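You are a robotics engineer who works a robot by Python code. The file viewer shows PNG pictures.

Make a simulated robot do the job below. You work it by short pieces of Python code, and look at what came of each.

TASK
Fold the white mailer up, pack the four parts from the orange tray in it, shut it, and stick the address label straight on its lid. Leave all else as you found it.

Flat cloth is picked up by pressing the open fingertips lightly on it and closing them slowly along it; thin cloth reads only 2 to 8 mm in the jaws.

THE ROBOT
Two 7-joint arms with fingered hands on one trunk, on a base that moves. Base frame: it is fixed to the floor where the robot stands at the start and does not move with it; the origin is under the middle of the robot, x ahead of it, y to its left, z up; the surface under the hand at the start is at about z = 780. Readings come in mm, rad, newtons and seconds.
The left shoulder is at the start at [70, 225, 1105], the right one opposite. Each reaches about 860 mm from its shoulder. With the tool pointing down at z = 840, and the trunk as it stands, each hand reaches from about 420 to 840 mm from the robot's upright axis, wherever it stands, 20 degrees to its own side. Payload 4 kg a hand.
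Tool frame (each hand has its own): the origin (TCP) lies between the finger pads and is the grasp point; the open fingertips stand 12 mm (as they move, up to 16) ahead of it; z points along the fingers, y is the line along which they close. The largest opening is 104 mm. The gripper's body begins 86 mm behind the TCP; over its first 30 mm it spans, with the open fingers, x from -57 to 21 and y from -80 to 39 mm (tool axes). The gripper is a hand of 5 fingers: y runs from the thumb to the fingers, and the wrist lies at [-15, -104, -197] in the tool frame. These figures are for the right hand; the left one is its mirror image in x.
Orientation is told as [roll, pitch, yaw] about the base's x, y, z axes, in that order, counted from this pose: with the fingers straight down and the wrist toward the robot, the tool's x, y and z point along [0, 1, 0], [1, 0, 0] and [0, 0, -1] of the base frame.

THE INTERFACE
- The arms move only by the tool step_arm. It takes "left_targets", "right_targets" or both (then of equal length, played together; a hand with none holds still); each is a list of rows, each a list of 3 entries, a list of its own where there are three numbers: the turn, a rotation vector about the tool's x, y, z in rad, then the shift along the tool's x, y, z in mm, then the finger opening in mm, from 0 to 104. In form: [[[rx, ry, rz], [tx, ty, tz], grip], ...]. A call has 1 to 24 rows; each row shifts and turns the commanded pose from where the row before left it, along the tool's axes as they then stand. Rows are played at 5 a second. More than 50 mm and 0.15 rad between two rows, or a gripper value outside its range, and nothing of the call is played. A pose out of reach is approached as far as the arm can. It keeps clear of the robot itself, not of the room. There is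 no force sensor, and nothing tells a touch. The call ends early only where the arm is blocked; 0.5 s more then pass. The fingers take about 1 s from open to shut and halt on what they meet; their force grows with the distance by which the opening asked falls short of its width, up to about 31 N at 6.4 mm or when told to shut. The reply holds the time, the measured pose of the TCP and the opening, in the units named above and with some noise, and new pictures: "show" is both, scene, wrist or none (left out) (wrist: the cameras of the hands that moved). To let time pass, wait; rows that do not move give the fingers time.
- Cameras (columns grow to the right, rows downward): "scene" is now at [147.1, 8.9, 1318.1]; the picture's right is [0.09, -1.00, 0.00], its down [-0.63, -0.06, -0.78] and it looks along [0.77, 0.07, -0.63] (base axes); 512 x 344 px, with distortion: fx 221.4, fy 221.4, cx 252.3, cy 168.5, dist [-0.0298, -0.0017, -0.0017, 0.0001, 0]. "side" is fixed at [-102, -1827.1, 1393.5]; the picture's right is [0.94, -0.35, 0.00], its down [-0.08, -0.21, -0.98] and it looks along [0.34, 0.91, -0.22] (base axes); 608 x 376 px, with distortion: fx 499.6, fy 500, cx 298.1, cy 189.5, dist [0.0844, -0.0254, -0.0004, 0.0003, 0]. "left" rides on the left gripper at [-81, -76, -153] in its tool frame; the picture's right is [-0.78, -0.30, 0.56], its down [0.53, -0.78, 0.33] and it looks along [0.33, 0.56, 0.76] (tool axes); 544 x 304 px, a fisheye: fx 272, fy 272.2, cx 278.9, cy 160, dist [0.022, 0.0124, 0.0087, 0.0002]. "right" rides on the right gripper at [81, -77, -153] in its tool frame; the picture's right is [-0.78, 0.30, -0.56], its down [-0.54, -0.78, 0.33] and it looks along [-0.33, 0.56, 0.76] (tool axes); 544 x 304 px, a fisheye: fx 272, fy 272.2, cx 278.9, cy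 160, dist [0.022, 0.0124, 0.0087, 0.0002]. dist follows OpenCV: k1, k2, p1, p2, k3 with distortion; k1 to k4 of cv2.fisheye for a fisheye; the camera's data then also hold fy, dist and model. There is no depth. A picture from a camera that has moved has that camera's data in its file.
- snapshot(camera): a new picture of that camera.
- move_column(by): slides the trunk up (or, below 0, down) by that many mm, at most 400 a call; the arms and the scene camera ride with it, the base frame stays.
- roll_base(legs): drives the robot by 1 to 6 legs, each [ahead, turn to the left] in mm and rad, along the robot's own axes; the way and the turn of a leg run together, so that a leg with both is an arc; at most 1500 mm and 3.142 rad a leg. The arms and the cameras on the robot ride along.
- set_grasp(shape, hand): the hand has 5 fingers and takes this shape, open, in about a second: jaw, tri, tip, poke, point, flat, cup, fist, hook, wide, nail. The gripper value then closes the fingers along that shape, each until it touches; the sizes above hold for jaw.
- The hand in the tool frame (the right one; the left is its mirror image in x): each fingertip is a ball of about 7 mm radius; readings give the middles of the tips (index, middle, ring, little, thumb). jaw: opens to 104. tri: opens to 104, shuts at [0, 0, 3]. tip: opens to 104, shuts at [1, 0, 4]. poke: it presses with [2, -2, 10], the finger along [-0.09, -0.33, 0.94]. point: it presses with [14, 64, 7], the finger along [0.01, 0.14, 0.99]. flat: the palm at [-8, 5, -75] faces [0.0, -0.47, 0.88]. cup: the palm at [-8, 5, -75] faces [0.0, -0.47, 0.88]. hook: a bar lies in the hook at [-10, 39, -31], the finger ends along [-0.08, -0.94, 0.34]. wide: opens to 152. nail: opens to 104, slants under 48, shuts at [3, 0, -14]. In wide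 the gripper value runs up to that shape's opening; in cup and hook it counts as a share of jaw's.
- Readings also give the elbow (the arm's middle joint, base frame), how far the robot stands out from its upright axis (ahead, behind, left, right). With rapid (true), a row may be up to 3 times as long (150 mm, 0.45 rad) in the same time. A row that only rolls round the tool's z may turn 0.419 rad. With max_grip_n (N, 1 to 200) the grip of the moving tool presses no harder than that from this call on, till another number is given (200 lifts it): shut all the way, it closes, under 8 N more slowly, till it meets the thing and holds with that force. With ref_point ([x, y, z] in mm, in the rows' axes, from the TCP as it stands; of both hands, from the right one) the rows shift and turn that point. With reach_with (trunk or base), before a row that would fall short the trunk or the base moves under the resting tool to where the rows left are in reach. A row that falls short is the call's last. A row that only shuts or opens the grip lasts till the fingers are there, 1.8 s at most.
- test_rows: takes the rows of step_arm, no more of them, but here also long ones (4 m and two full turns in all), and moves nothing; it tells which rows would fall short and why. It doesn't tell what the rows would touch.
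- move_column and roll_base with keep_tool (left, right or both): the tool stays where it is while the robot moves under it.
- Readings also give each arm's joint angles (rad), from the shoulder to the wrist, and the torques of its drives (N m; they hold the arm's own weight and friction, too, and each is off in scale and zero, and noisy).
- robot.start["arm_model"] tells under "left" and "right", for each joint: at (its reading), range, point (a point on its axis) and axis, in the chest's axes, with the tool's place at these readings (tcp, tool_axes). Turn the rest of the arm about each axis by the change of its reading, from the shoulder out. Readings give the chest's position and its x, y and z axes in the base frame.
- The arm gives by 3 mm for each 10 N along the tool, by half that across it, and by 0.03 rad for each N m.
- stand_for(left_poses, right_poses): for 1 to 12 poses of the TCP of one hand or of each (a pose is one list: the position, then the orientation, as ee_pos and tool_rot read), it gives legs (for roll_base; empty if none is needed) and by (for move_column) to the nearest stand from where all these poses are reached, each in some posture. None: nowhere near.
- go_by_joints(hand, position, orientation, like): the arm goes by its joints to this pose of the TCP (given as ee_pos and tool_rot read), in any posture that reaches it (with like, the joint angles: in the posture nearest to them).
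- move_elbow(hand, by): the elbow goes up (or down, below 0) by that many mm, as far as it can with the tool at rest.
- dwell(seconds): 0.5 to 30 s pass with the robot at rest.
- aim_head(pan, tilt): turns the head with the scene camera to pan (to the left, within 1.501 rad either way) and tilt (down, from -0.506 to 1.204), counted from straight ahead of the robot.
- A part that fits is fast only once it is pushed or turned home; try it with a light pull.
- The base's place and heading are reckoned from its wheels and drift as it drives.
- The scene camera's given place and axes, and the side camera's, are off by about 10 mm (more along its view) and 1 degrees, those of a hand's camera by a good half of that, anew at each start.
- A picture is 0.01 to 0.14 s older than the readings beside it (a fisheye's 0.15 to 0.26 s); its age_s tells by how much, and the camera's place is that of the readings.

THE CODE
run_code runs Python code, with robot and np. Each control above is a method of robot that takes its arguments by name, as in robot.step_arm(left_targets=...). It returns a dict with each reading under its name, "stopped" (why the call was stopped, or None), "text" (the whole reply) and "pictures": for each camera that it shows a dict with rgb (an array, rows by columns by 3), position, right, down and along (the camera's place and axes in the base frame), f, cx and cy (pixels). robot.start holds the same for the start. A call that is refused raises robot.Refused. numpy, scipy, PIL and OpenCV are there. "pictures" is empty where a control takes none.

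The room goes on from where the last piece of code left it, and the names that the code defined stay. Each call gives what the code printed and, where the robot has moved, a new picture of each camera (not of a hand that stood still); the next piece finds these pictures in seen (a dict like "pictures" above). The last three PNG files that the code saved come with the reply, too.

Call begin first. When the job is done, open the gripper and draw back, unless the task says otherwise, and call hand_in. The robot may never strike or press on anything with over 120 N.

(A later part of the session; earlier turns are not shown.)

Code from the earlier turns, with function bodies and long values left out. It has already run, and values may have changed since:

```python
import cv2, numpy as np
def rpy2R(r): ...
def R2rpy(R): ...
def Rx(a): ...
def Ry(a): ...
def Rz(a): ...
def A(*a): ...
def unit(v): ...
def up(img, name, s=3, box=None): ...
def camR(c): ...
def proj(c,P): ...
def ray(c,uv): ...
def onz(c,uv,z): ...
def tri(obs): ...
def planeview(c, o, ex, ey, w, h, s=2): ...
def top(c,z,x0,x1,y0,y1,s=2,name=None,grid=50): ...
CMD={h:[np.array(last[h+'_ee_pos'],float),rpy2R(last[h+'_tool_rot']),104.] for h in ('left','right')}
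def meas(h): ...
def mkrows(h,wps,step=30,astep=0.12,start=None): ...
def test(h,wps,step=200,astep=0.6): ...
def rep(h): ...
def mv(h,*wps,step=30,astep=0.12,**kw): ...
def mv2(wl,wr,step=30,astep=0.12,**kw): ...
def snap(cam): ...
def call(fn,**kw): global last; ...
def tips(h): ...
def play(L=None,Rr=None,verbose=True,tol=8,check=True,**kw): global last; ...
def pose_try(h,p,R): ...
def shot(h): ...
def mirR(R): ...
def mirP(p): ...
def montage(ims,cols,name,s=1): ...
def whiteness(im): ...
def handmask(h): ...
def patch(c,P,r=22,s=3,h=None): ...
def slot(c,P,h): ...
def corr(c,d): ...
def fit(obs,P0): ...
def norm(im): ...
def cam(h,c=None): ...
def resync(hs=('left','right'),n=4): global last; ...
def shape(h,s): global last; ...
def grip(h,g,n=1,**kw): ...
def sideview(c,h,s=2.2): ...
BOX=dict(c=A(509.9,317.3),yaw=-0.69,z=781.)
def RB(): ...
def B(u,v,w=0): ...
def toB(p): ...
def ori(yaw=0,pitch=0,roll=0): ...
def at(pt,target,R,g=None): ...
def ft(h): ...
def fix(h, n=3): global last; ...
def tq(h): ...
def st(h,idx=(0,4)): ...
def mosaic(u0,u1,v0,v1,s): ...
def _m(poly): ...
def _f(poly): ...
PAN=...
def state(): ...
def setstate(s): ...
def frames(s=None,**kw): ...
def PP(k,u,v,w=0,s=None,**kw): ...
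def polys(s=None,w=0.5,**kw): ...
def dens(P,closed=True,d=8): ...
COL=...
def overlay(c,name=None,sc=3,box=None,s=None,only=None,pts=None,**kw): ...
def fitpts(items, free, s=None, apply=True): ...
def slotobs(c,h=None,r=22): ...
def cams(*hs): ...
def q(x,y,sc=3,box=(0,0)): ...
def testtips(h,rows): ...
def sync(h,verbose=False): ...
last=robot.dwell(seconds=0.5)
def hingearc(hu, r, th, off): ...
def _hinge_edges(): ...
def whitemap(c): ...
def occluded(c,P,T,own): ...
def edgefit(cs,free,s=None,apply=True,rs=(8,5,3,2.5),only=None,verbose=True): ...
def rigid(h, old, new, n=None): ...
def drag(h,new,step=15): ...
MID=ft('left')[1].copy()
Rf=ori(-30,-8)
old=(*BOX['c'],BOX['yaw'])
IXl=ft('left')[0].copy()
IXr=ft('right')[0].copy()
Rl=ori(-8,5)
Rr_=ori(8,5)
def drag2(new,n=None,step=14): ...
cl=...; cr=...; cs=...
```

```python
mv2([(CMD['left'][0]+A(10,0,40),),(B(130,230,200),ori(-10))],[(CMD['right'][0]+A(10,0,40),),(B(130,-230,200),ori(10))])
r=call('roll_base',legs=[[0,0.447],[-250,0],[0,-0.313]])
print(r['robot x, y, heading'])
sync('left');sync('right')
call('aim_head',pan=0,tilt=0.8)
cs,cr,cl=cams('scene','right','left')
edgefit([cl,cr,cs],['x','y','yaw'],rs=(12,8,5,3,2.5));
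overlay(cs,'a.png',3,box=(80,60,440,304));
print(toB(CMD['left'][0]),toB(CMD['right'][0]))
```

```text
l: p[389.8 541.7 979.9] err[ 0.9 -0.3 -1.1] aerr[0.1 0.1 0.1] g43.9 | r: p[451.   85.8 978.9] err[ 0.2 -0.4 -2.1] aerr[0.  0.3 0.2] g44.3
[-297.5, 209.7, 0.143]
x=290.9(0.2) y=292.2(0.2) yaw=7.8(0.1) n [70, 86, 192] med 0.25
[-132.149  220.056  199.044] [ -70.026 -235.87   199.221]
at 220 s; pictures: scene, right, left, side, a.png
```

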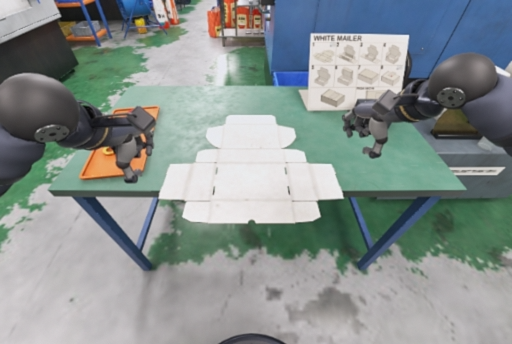

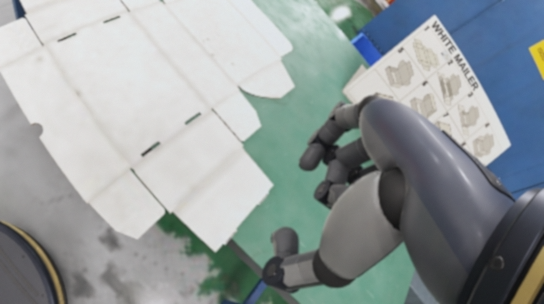

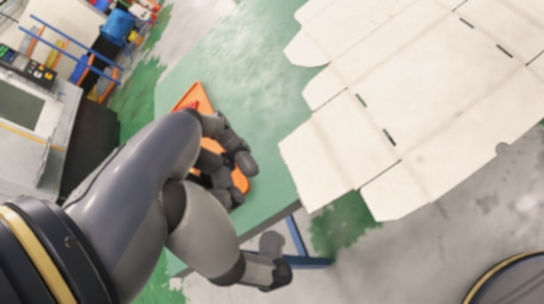

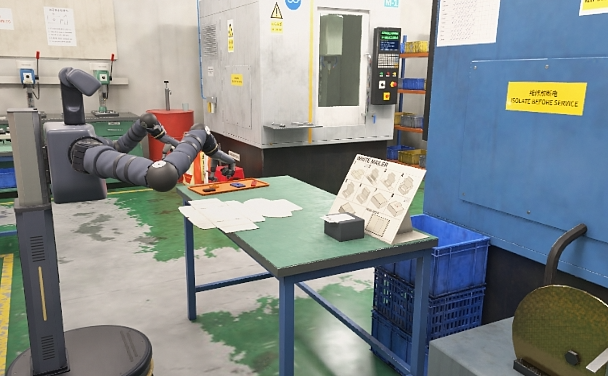

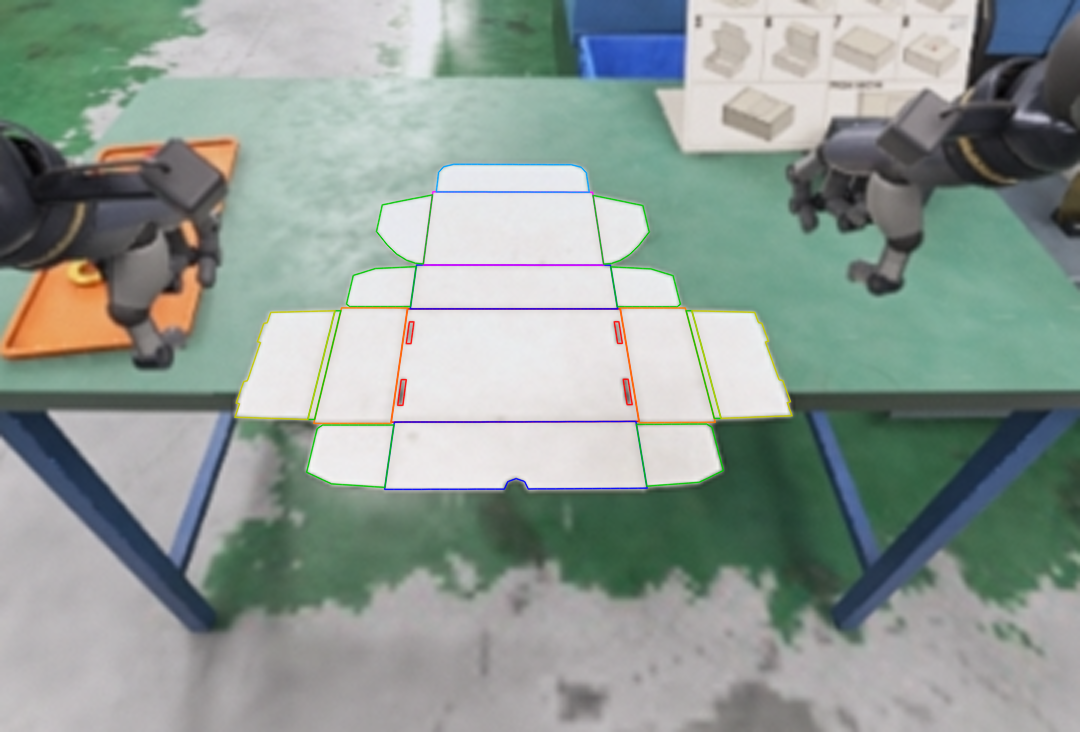

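```python
lib6=r'''
SHAPE={'left':'nail','right':'nail'}
def shape(h,s):
    global last
    last=robot.set_grasp(shape=s,hand=h); CMD[h][2]=152. if s=='wide' else 104.; SHAPE[h]=s
    return last
MCP=[A(12,30,-80),A(-11,33,-78),A(-32,30,-82),A(-47,22,-88)]
CURL=[None,[(-10,32,-32),(-9,4,-32),(-9,-3,-47)],[(-27,26,-37),(-26,0,-40),(-25,-7,-55)],[(-41,18,-46),(-38,-2,-48),(-36,-8,-61)]]
HS={ # index, middle, ring, little: PIP, DIP, tip; thumb: MCP, IP, tip
('jaw',104):[[(8,43,-34),(7,53,-10),(6,58,3)],[(-11,62,-41),(-11,64,-13),(-11,59,4)],[(-30,58,-43),(-29,61,-15),(-28,59,0)],[(-45,46,-54),(-44,54,-32),(-43,57,-19)],[(3,-43,-50),(1,-57,-16),(0,-59,2)]],
('jaw',40):[[(8,38,-33),(7,36,-8),(6,27,3.5)],[(-11,51,-35),(-11,40,-8),(-11,27,4)],[(-30,47,-37),(-28,40,-11),(-27,28,0)],[(-45,36,-46),(-44,35,-23),(-43,29,-11)],[(3,-39,-50),(1,-40,-17),(0,-27,3)]],
('jaw',0):[[(8,15,-33),(7,9,-8),(6,4,4)],[(-11,32,-31),(-11,14,-6),(-11,3,4)],[(-30,27,-35),(-28,14,-10),(-27,4,1)],[(-45,18,-45),(-43,12,-23),(-42,5,-12)],[(3,-27,-48),(1,-14,-17),(0,-6,3)]],
('tip',104):[[(5,47,-35),(2,54,-12),(0,57,2)],*CURL[1:],[(3,-46,-50),(2,-59,-18),(1,-59,2)]],
('tip',40):[[(6,38,-33),(3,36,-8),(2,27,3.5)],*CURL[1:],[(3,-39,-50),(1,-40,-17),(0,-27,3)]],
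('tip',0):[[(6,17,-33),(3,12,-9),(2,6,4)],*CURL[1:],[(3,-27,-48),(1,-13,-17),(0,-5,3)]],
('tri',104):[[(8,43,-34),(7,53,-10),(7,58,3)],[(-11,62,-41),(-11,64,-13),(-10,59,4)],*CURL[2:],[(3,-43,-50),(1,-57,-16),(0,-59,2)]],
('tri',40):[[(8,38,-33),(8,36,-8),(8,27,3.5)],[(-11,51,-35),(-11,40,-8),(-10,27,4)],*CURL[2:],[(3,-39,-50),(1,-40,-17),(0,-27,3)]],
('tri',0):[[(9,15,-33),(9,9,-8),(9,3,4)],[(-11,32,-31),(-10,14,-6),(-9,3,3)],*CURL[2:],[(3,-27,-48),(1,-14,-17),(0,-7,3)]],
('nail',104):[[(5,47,-35),(2,54,-12),(0,57,2)],*CURL[1:],[(3,-46,-50),(2,-59,-18),(1,-59,2)]],
('nail',46):[[(5,57,-42),(2,45,-18),(1,29,-14)],*CURL[1:],[(3,-48,-52),(2,-55,-21),(1,-30,-15)]],
('nail',0):[[(6,36,-33),(5,20,-15),(4,5,-13)],*CURL[1:],[(3,-40,-50),(3,-30,-20),(3,-7,-14)]],
('poke',0):[[(6,12,-33),(3,3,-10),(2,0,3)],*CURL[1:],[(5,-45,-52),(6,-24,-26),(6,-3,-41)]],
('point',0):[[(14,50,-39),(15,58,-13),(15,62,0)],[(-11,30,-32),(-10,-1,-42),(-10,-7,-57)],*CURL[2:],[(10,-20,-50),(15,5,-26),(18,31,-27)]],
('flat',0):[[(12,65,-52),(12,85,-33),(12,96,-24)],[(-11,70,-49),(-11,94,-30),(-11,106,-20)],[(-33,66,-53),(-33,87,-33),(-33,98,-24)],[(-51,52,-62),(-53,66,-45),(-55,75,-34)],[(25,0,-75),(36,33,-56),(42,56,-47)]],
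('wide',152):[[(8,65,-47),(7,78,-27),(6,82,-14)],[(-11,75,-54),(-11,85,-29),(-11,83,-12)],[(-30,71,-57),(-29,82,-33),(-28,85,-17)],[(-46,56,-66),(-46,70,-50),(-46,78,-38)],[(3,-43,-50),(1,-68,-24),(0,-84,-15)]],
('hook',104):[[(10,60,-43),(9,48,-19),(8,33,-17)],[(-11,65,-42),(-10,53,-14),(-10,37,-10)],[(-30,60,-45),(-29,46,-19),(-28,30,-15)],[(-47,46,-54),(-46,36,-33),(-46,22,-31)],[(28,-3,-72),(41,29,-52),(49,49,-42)]],
}
for g_ in (104,40,0): HS[('wide',g_)]=HS[('jaw',g_)]
def joints(sh,g):
    ks=sorted(k[1] for k in HS if k[0]==sh); J=np.array([HS[(sh,k)] for k in ks],float)
    if len(ks)==1: return J[0]
    return np.array([np.interp(g,ks,J.reshape(len(ks),-1)[:,i]) for i in range(J[0].size)]).reshape(5,3,3)
def tipof(h,sh,g,i):
    return joints(sh,g)[i,2]*(A(-1,1,1) if h=='left' else 1)
def caps(h,sh,g):
    J=joints(sh,g); C=[]
    for i,n in enumerate('imrl'):
        C+=[(n+'1',MCP[i],J[i,0],10),(n+'2',J[i,0],J[i,1],8.5),(n+'3',J[i,1],J[i,2],7.2),('palm',A(MCP[i][0]*.6-6,-50,-126),MCP[i],13)]
    C+=[('t1',A(5,-30,-95),J[4,0]*.8+A(5,-30,-95)*.2,16),('t2',J[4,0],J[4,1],9.5),('t3',J[4,1],J[4,2],7.8),
        ('wrist',A(-15,-55,-135),A(-15,-75,-160),35),('ball',A(-15,-104,-197),A(-15,-104,-198),50),('cam',A(85,-84,-163),A(90,-92,-174),25),('brk',A(0,-82,-168),A(85,-86,-166),11)]
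    m=A(-1,1,1) if h=='left' else A(1,1,1)
    return [(n,a*m,b*m,r) for n,a,b,r in C]
def spheres(h,pose,sh=None,g=None):
    p,R=pose[0],pose[1]; g=g if g is not None else (pose[2] if len(pose)>2 and pose[2] is not None else CMD[h][2])
    N=[];P=[];Rr=[]
    for n,a,b,r in caps(h,sh or SHAPE[h],g):
        m=max(2,int(np.linalg.norm(b-a)/5)+1)
        for t in np.linspace(0,1,m): N.append(n); P.append(a+(b-a)*t); Rr.append(r)
    return np.array(N),np.array(P)@R.T+p,np.array(Rr)
def polydist(X,poly):
    poly=np.array(poly,float); a=poly; b=np.roll(poly,-1,0); d=b-a
    t=np.clip(((X[:,None]-a)*d).sum(2)/(d*d).sum(1),0,1); e=np.linalg.norm(X[:,None]-a-t[...,None]*d,axis=2).min(1)
    y=X[:,1:2]; x=X[:,0:1]; cr=((a[:,1]>y)!=(b[:,1]>y))&(x<a[:,0]+(y-a[:,1])*d[:,0]/np.where(d[:,1]==0,1e-9,d[:,1]))
    return np.where(cr.sum(1)%2==1,0,e)
def tabledist(P):
    e=(P[:,0]-(292-0.135*P[:,1]))*0.991; z=P[:,2]-BOX['z']
    return np.where(e>0,np.where(z>-30,z,-z-60),np.hypot(e,np.maximum(np.maximum(z,-z-60),0)))
def clear(h,pose,sh=None,other=None,lim=6,s=None,ret=False,**kw):
    N,P,r=spheres(h,pose,sh); T=frames(s,**kw); out={}
    for k in PAN:
        L=(P-T[k][1])@T[k][0]; d=np.hypot(polydist(L[:,:2],PAN[k][3]),L[:,2])-r-0.8; i=np.argmin(d)
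        if d[i]<lim: out[k]=(N[i],round(float(d[i]),1),'in' if L[i,2]>0 else 'out')
    d=tabledist(P)-r; i=np.argmin(d)
    if d[i]<lim: out['table']=(N[i],round(float(d[i]),1))
    if other is not False:
        o='left' if h=='right' else 'right'; N2,P2,r2=spheres(o,other or CMD[o])
        D=np.linalg.norm(P[:,None]-P2[None],axis=2)-r[:,None]-r2[None]; i,j=np.unravel_index(np.argmin(D),D.shape)
        if D[i,j]<25: out['hand']=(N[i],N2[j],round(float(D[i,j]),1))
    return out if ret else ' '.join(f"{k}:{'/'.join(map(str,v))}" for k,v in out.items())
def render(poses,name='a.png',s=None,views=((0,90),(90,0),(0,0),(-50,30)),sc=1.25,cen=(20,0,70),shapes=None,**kw):
    ims=[]; P_=polys(s,**kw)
    for az,el in views:
        f=Rz(az)@Ry(el)@A(1,0,0); rt=Rz(az)@A(0,-1,0); dn=np.cross(f,rt)
        def pr(P):
            Q=toB(P)-A(*cen); return np.stack([Q@rt*sc+400,Q@dn*sc+300],-1),Q@f
        im=np.full((600,800,3),255,np.uint8); items=[]
        for h,pose in poses.items():
            N,P,r=spheres(h,pose,(shapes or {}).get(h)); uv,d=pr(P)
            for n,a,b,c in zip(N,uv,d,r): items.append((b,a,c,((230,120,120) if h=='left' else (110,150,230)) if n[0]!='t' else ((180,60,60) if h=='left' else (50,80,180))))
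        for b,a,c,col in sorted(items,key=lambda t:-t[0]): cv2.circle(im,tuple(a.astype(int)),int(c*sc),col,-1,cv2.LINE_AA)
        for k,P in P_.items(): cv2.polylines(im,[pr(P)[0].astype(np.int32)],True,COL.get(k,(0,160,0)),1,cv2.LINE_AA)
        cv2.rectangle(im,(0,0),(799,599),(0,0,0),1); ims.append(im)
    montage(ims,2,name)
'''
open('lib6.py','w').write(lib6); exec(lib6)
def onpanel(k,u,v,off,**kw): return PP(k,u,v,off,**kw)
MIDr=tipof('right','flat',0,1)
Rf=ori(15,-35)
HOLD=(B(38,10,8),ori(-80),104)
pathF=[at(MIDr,B(-190,-35,-25),Rf),at(MIDr,B(-132,-35,-22),Rf)]+[at(MIDr,PP('F',-132,-35,-8.5,F=a),Rf) for a in range(0,131,10)]
SHAPE['left']='jaw'
for a,p_ in zip([0,0]+list(range(0,131,10)),pathF): print(a,clear('right',p_,'flat',other=HOLD,F=a))
print(test('right',[at(MIDr,B(-220,-200,120),Rf),at(MIDr,B(-200,-35,20),Rf)]+pathF))
print(test('left',[(B(38,60,100),ori(-80)),HOLD]))
SHAPE['left']='nail'
render({'left':HOLD,'right':pathF[-1]},shapes={'left':'jaw','right':'flat'},F=130)
```

```text
0 
0 
0 F:m2/-2.1/out
10 F:m3/0.5/out
20 F:m3/0.5/out
30 F:m3/0.5/out
40 F:m3/0.5/out
50 F:m3/0.5/out
60 F:m3/0.5/out
70 F:m3/0.5/out
80 F:m3/0.5/out
90 F:m3/0.5/out
100 F:m3/0.5/out
110 F:m3/0.5/out
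120 F:m3/0.5/out
130 F:m3/0.5/out
right hand would fall short: row 1, 2, 3, 4, 5, 6, 7, 8, 9, 10, 11, 12, 13 (row 1: joint 4 at its end (1 is at the shoulder); short by 31.0 mm and 0.07 rad; another posture of the arm reaches the last pose; with reach_with the robot looks for a place from which the rows are in reach)
right fingertips at the last pose, as now bent (base frame): [[189.0, 239.0, 781.0], [151.0, 212.0, 789.0], [150.0, 195.0, 794.0], [151.0, 182.0, 798.0], [144.0, 220.0, 748.0]]
every row is in reach
left fingertips at the last pose, as now bent (base frame): [[335.0, 280.0, 803.0], [334.0, 314.0, 836.0], [349.0, 322.0, 844.0], [359.0, 326.0, 851.0], [317.0, 336.0, 804.0]]
at 220 s; pictures: scene, side, a.png
```

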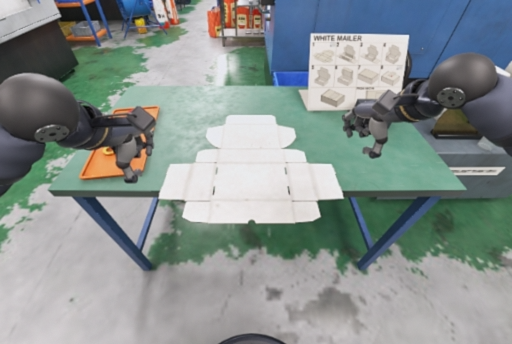

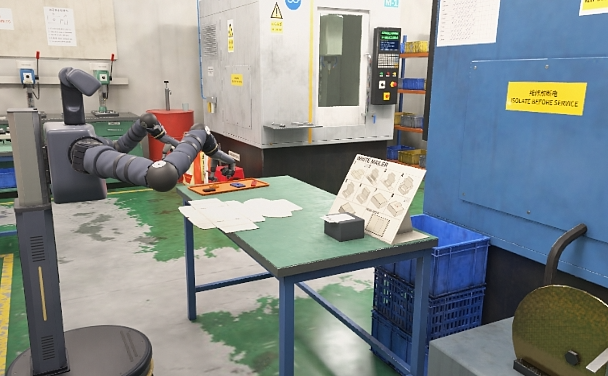

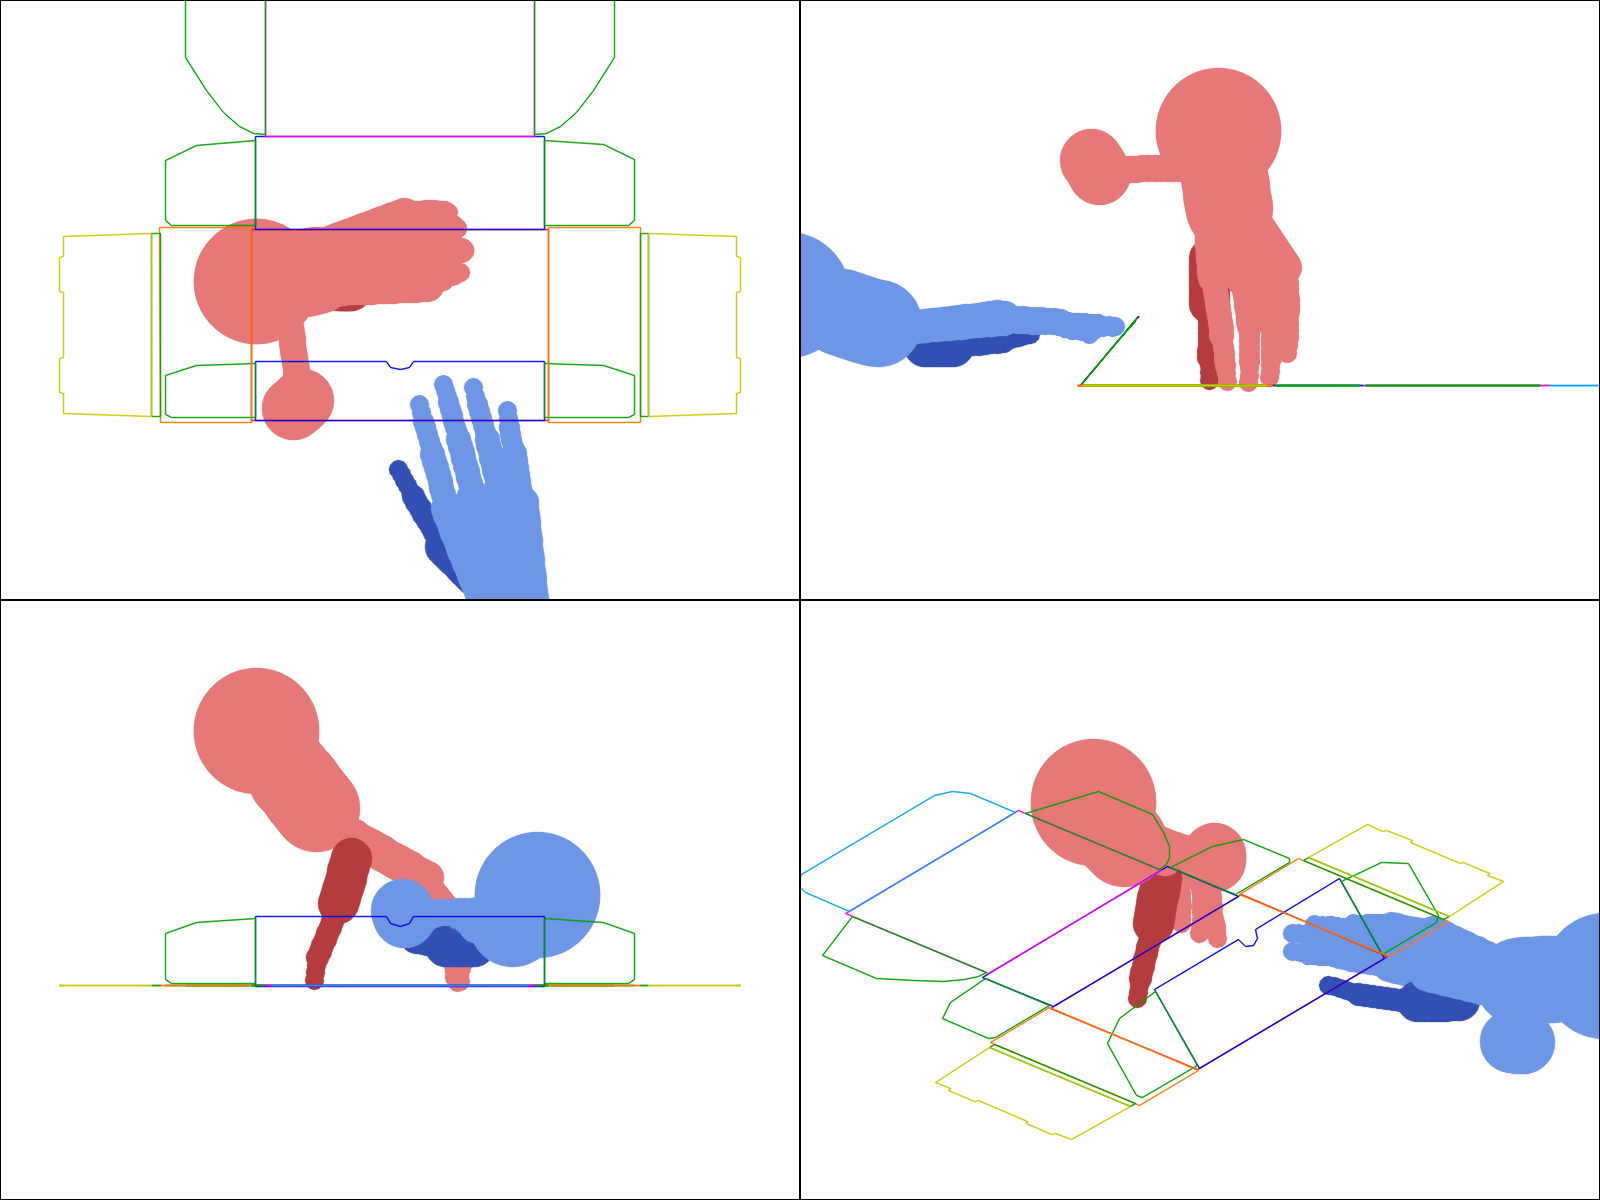

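```python
def tst(h,wps,step=200,astep=0.6): return test(h,wps,step,astep).split('\n')[0][:330]
for yaw in (20,35,50):
    Rf=ori(yaw,-35)
    pathF=[at(MIDr,B(-190,-25,-25),Rf),at(MIDr,B(-132,-25,-22),Rf)]+[at(MIDr,PP('F',-132,-25,-8.5,F=a),Rf) for a in range(0,131,26)]
    print(yaw,tst('right',[at(MIDr,B(-100,-260,90),ori(yaw,-15)),at(MIDr,B(-190,-200,10),Rf)]+pathF))
```

```text
20 every row is in reach
35 every row is in reach
50 every row is in reach
at 220 s; pictures: scene, side
```

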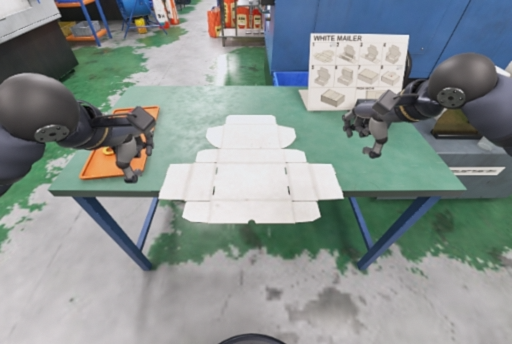

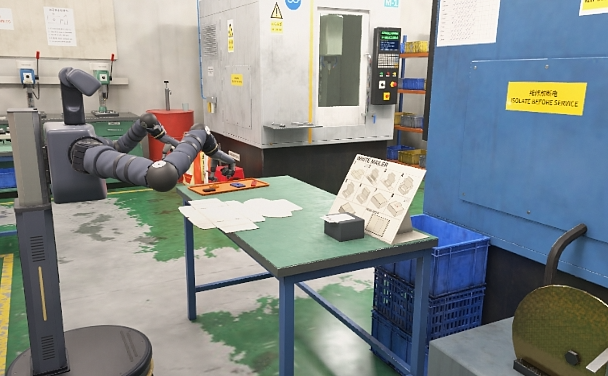

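```python
shape('left','jaw'); shape('right','flat')
mv('left',(B(38,30,100),ori(-80)),(B(38,10,22),)); mv('left',HOLD,step=5); print(st('left',(0,1,4)))
Rf=ori(20,-35)
mv('right',at(MIDr,B(-100,-260,90),ori(20,-15)),at(MIDr,B(-190,-200,20),Rf),at(MIDr,B(-190,-30,-25),Rf),at(MIDr,B(-130,-30,-22),Rf))
print(st('right',(0,1,2,3,4)))
fw=lambda a: at(MIDr,PP('F',-130,-30,-8.5,F=a),Rf)
mv('right',*[fw(a) for a in range(-10,46,5)]); print(st('right',(0,1,2,3,4)))
cs,cr,cl=cams('scene','right','left')
overlay(cl,'a.png',2.5,F=45); overlay(cs,'b.png',4,box=(130,100,380,280),F=45);
```

```text
l: p[328.1 308.1 803.8] err[0.9 0.8 0.8] aerr[ 0.2 -0.1  0.1] g94.3
l: p[328.3 306.4 793.8] err[ 1.1 -0.9  4.8] aerr[-0.3 -0.6  0.3] g93.4
[ 43.9 -50.8  11.5  60.7 -47.1   9.   28.6  67.6  11.7] tq[16.32 -0.83  3.45  3.85  0.15 -0.07 -0.04] zc1103.7
r: p[ 93.1 220.5 682.6] err[-1.4  1.2  0.8] aerr[-0.1  0.1 -0.1] g0.0
[-149.1  -10.1  -23.8 -130.6  -28.   -22.  -132.4  -51.8  -23.4 -148.   -81.5  -25.7 -201.2    1.   -27.9] tq[ 7.12  2.25  3.85  6.75 -1.12 -0.13  0.06] zc1103.4
r: p[103.5 219.6 735.4] err[-0.5 -1.  -1.2] aerr[0.  0.2 0. ] g0.0
[-139.   -12.4   29.  -120.9  -31.3   26.5 -122.4  -53.8   26.7 -137.8  -83.8   27.  -191.1   -1.4   25. ] tq[10.49  2.54  6.42  7.11 -1.81 -0.24  0.04] zc1103.5
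at 237 s; pictures: scene, right, left, side, a.png, b.png
```

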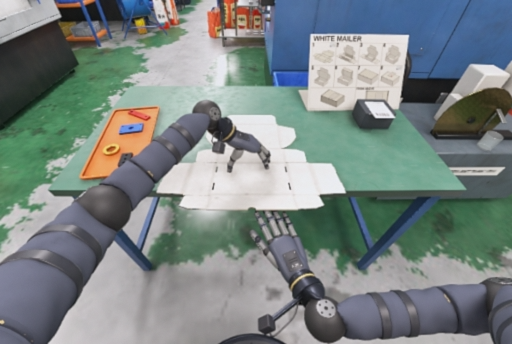

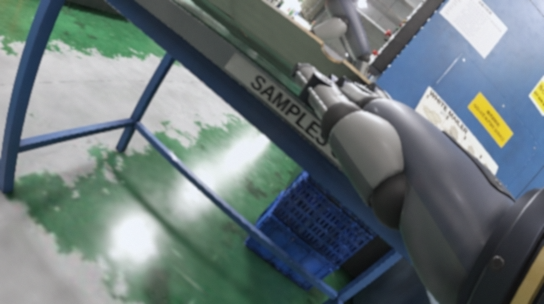

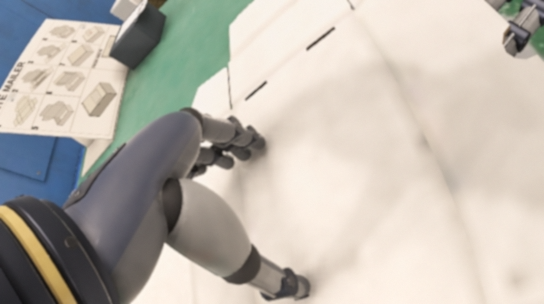

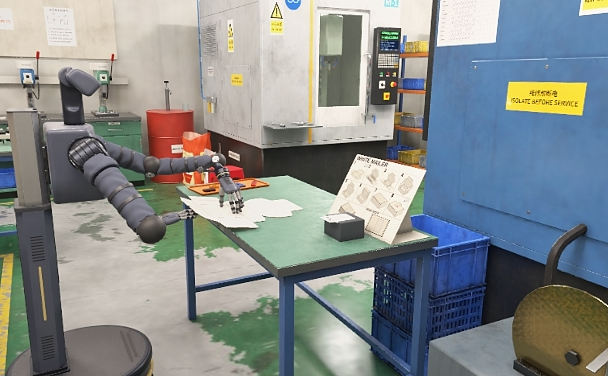

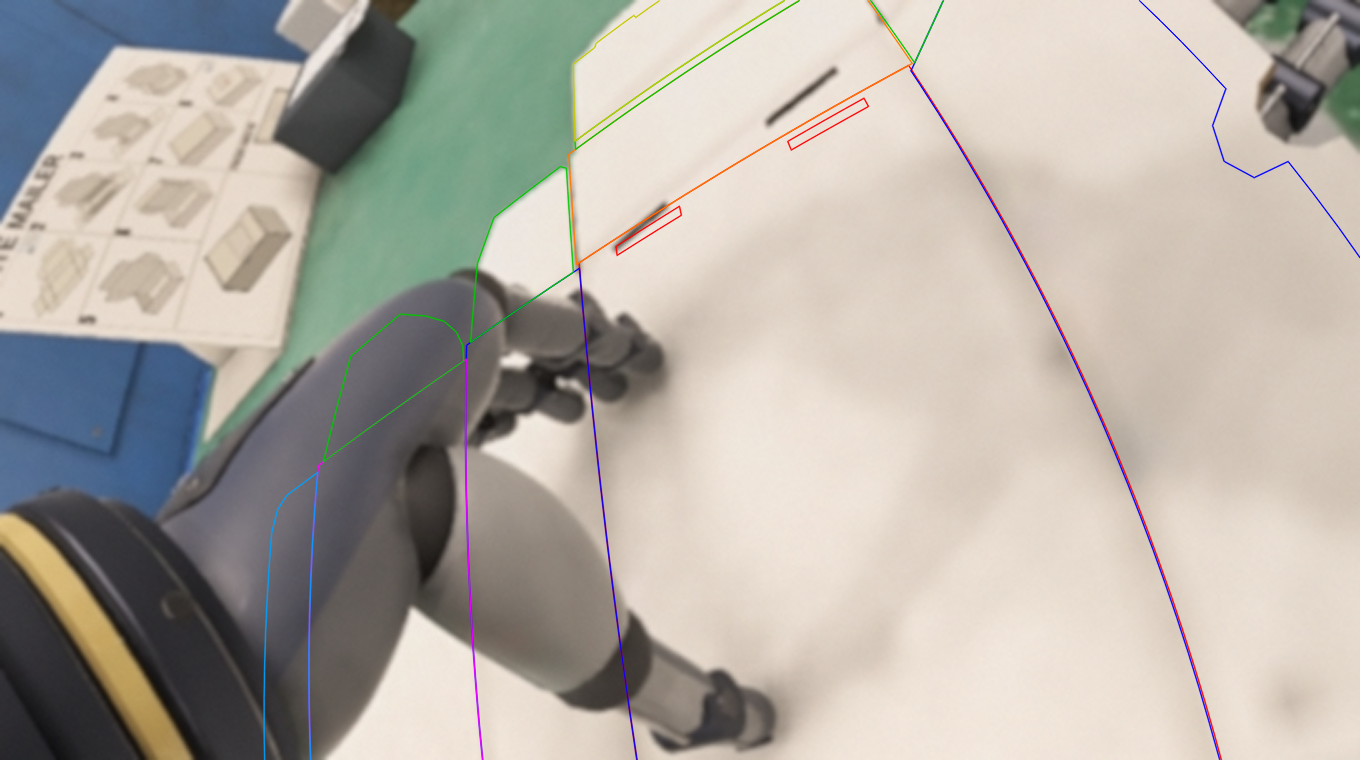

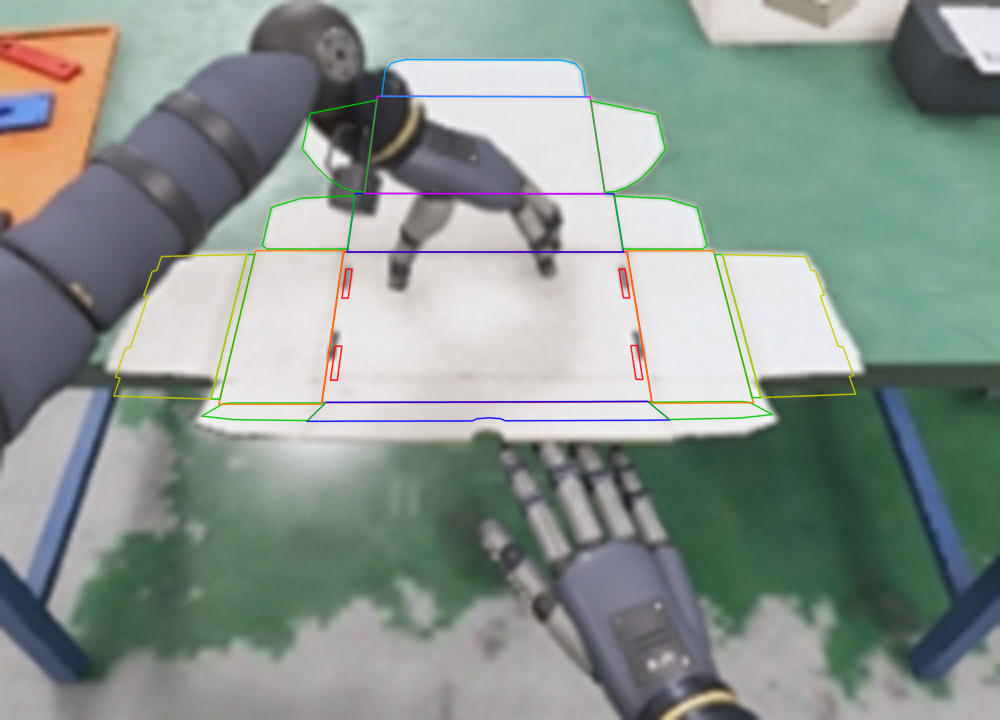

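```python
mv('right',*[fw(a) for a in range(40,-16,-10)])
mv('left',(B(38,10,25),),(B(-20,5,25),ori(-88)))
cs,cr,cl=cams('scene','right','left')
edgefit([cl,cs],['x','y','yaw','F']);
HOLD=(B(-20,5,6),ori(-88),104)
mv('left',HOLD,step=5,tol=12); print(st('left',(0,1,4)))
mv('right',*[fw(a) for a in range(-10,61,5)]); print(st('right',(0,1,2,3,4)))
cs,cr,cl=cams('scene','right','left'); print(st('left',(0,1,4)))
overlay(cl,'a.png',2.5,F=60); overlay(cs,'b.png',4,box=(130,100,380,280),F=60);
```

```text
r: p[ 97.4 218.6 686.6] err[ 0.7 -1.  -0.6] aerr[ 0.   0.2 -0.1] g0.0
l: p[272.3 295.5 804.9] err[ 1.9  1.1 -1.1] aerr[ 0.  -0.3 -0.2] g95.2
x=291.7(0.5) y=292.4(0.5) yaw=7.7(0.1) F=-0.4(1.2) n [23, 157] med 0.25
l: p[271.6 294.4 792.9] err[ 0.4 -0.2  5.9] aerr[-0.9 -0.7  0.1] g94.1
[-23.3 -55.2  11.1  -7.2 -52.8  10.1 -22.2  65.1   9.4] tq[13.1  -1.07  2.48  2.16 -0.08 -0.26  0.02] zc1104.5
r: p[112.4 223.1 744.6] err[-2.   0.8 -2.3] aerr[-0.2  0.3 -0. ] g0.0
[-130.2  -10.3   37.9 -113.2  -28.5   44.9 -112.8  -51.8   44.  -129.   -81.7   36.2 -182.4    0.7   34. ] tq[11.51  2.06  6.97  7.11 -2.23 -0.09  0.1 ] zc1104.7
[-22.8 -55.4  11.7  -6.  -55.8  10.9 -22.5  61.9  10.4] tq[13.26 -1.76  1.72  2.59 -0.1  -0.49  0.08] zc1104.7
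at 249 s; pictures: scene, right, left, side, a.png, b.png
```

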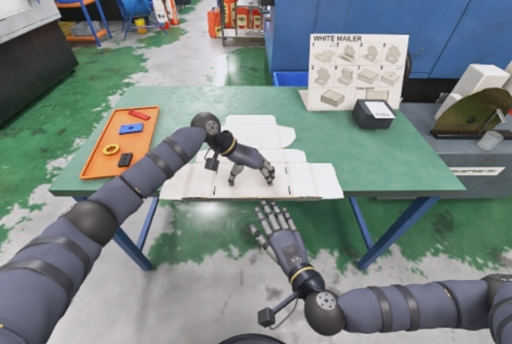

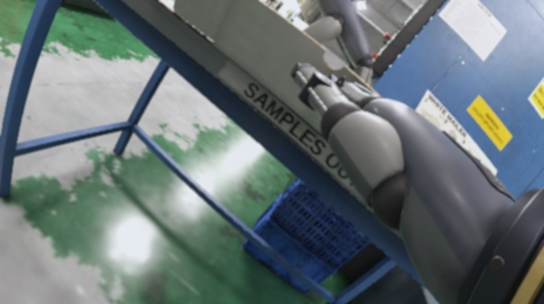

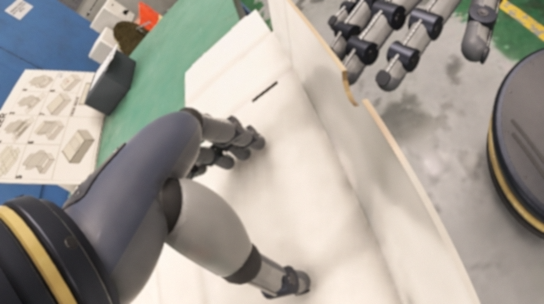

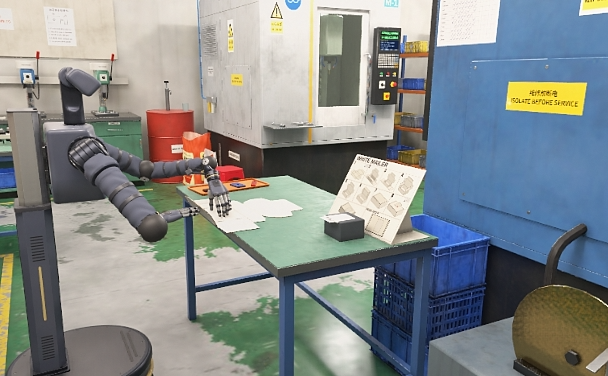

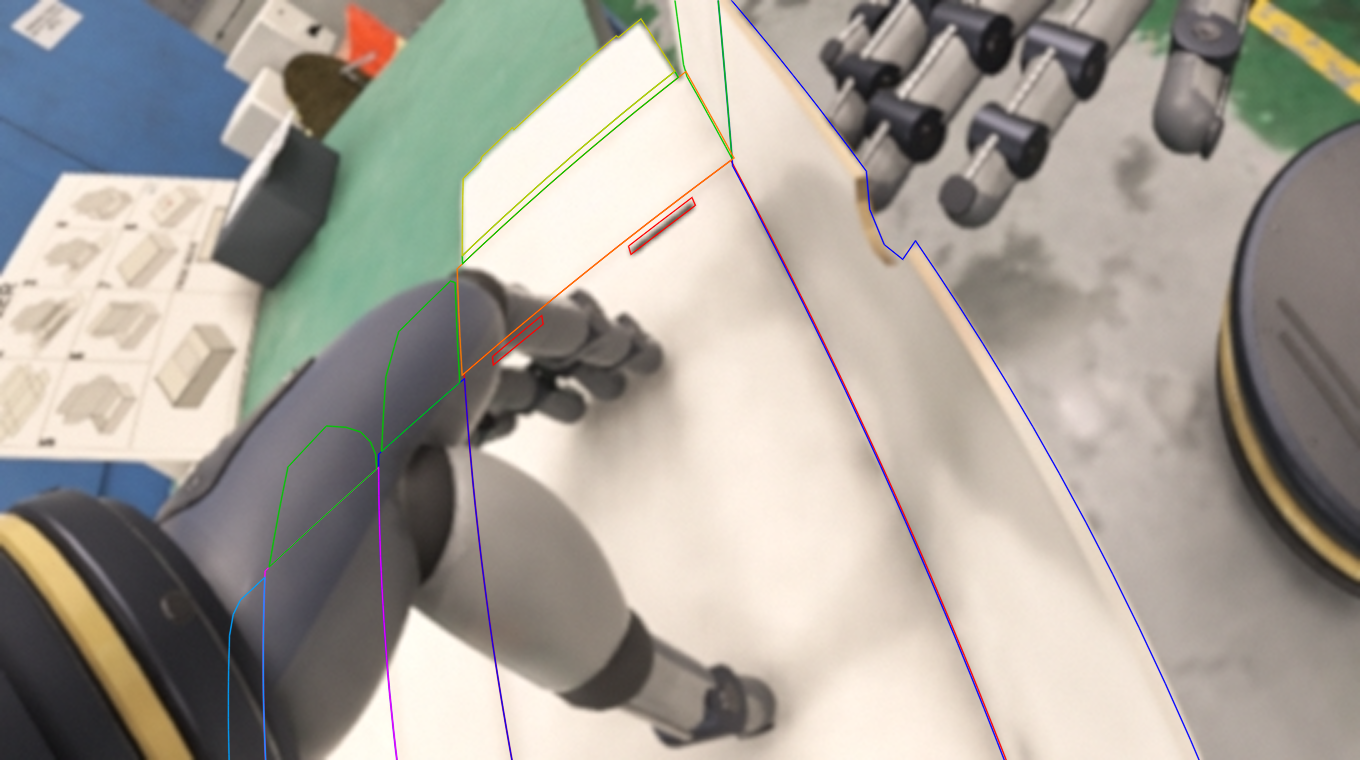

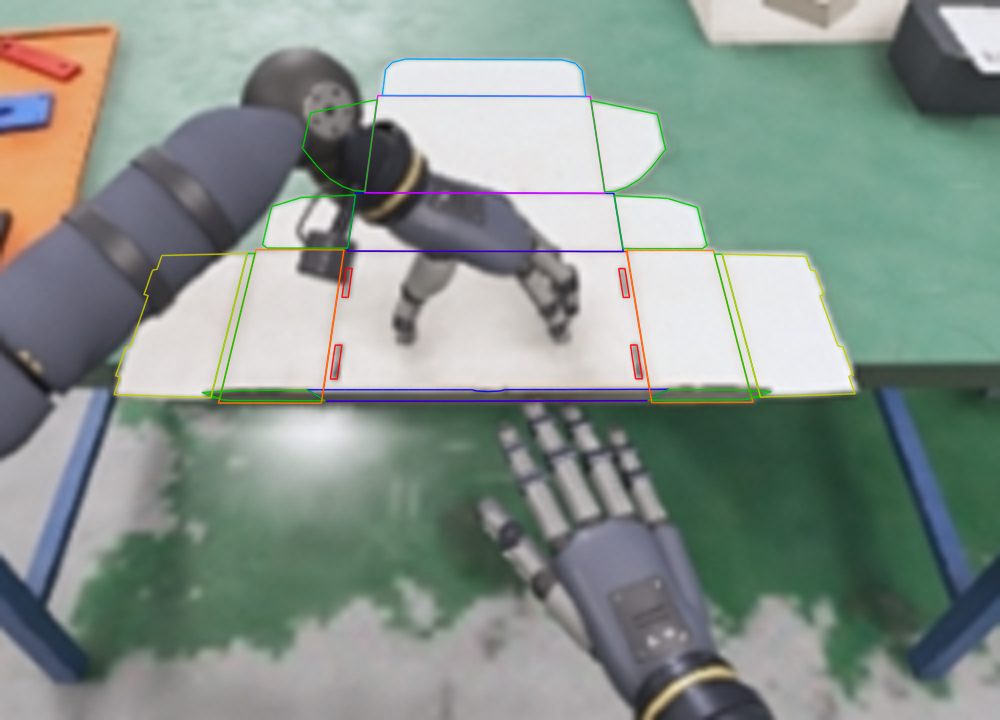

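```python
fw=lambda a,r=48,v=-30: at(MIDr,PP('F',-76.5-r,v,-8.5,F=a),Rf)
mv('right',*[fw(a) for a in range(65,93,5)]); print(st('right',(0,1,2,3,4)))
cs,cr,cl=cams('scene','right','left'); print(st('left',(0,1,4)))
i1=overlay(cl,None,1.5,F=90); j1=overlay(cs,None,3.2,box=(130,120,385,262),F=90)
mv('right',*[fw(a) for a in range(80,39,-10)],at(MIDr,B(-175,-30,25),Rf))
robot.dwell(seconds=2)
cs,cr,cl=cams('scene','right','left')
i2=overlay(cl,None,1.5,F=60); j2=overlay(cs,None,3.2,box=(130,120,385,262),F=60)
montage([i1,j1,i2,j2],2,'a.png')
```

```text
r: p[137.2 227.2 753.5] err[-2.6  1.5  0.7] aerr[ 0.1 -0.5  0.2] g0.0
[-106.3   -9.6   47.8  -87.7  -28.2   51.1  -88.7  -51.1   48.9 -104.8  -81.    45.8 -158.     1.1   43.3] tq[10.83  3.53  6.5   5.45 -1.13 -0.36  0.16] zc1103.4
[-22.  -57.5  12.   -5.  -56.6  10.5 -21.3  61.4   9.6] tq[12.86  0.65  2.28  2.39 -0.27 -0.98 -0.02] zc1103.4
r: p[ 52.8 214.  725.5] err[ 2.2  0.4 -3.3] aerr[-0.   0.1 -0.1] g0.0
at 259 s; pictures: scene, right, side, a.png
```

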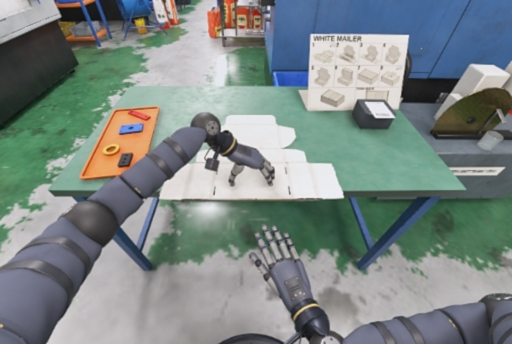

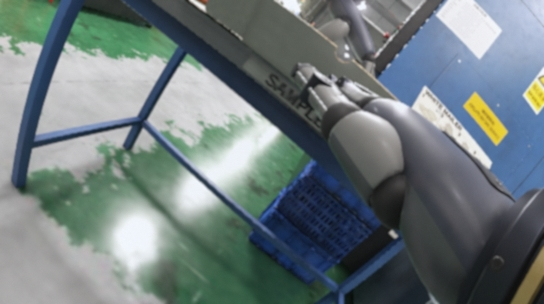

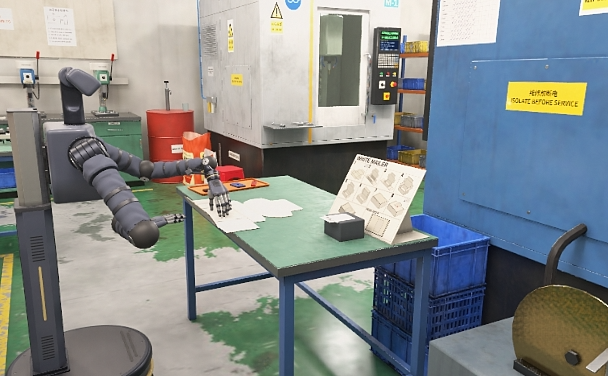

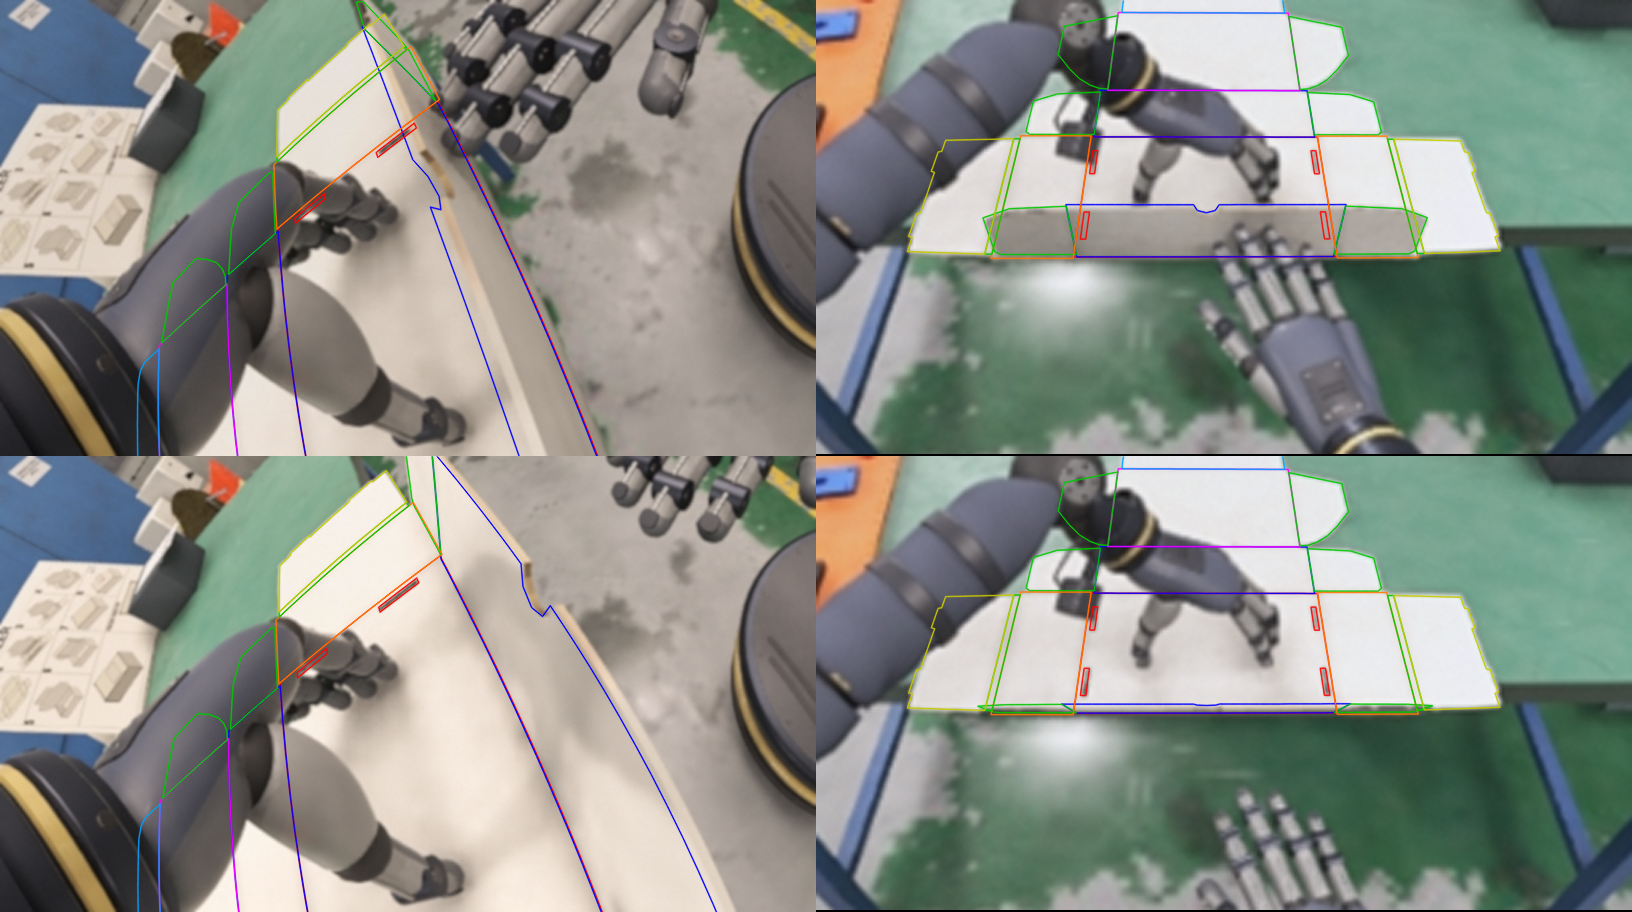

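```python
def hold(h,u,v,R,w=6,g=104):
    p=toB(CMD[h][0]); mv(h,(B(p[0],p[1],max(p[2],28)),),(B(u,v,28),R,g),verbose=False); mv(h,(B(u,v,w),),step=7,tol=12,verbose=False); print('hold',st(h,(0,1,4)))
hold('left',5,5,ori(-88))
mv('right',*[fw(a) for a in (45,60,70,80,90,97,104,110,116,121,124)]); print(st('right',(0,1,2,3,4)))
cs,cr,cl=cams('scene','right','left')
i1=overlay(cl,None,1.5,F=120); j1=overlay(cs,None,3.2,box=(130,120,385,262),F=120)
mv('right',*[fw(a) for a in range(110,59,-10)],at(MIDr,B(-150,-30,40),Rf))
robot.dwell(seconds=2)
cs,cr,cl=cams('scene','right','left')
i2=overlay(cl,None,1.5,F=90); j2=overlay(cs,None,3.2,box=(130,120,385,262),F=90)
montage([i1,j1,i2,j2],2,'a.png')
```

```text
hold [  2.9 -55.1  10.8  19.3 -53.8   9.5   3.9  65.4   9.3] tq[14.23 -0.15  2.81  2.22 -0.5   0.14 -0.03] zc1104.0
r: p[166.8 230.  752. ] err[-1.   0.5  2.6] aerr[ 0.2 -0.8  0.1] g0.0
[ -77.   -11.    46.6  -58.5  -28.5   48.7  -60.1  -51.7   47.8  -75.6  -82.4   44.6 -128.7   -0.2   41.9] tq[10.3   3.07  5.71  4.07 -0.62 -0.1   0.17] zc1103.6
r: p[ 75.2 216.7 744.4] err[-0.2 -0.3  0.6] aerr[-0.   0.  -0.1] g0.0
at 273 s; pictures: scene, right, left, side, a.png
```

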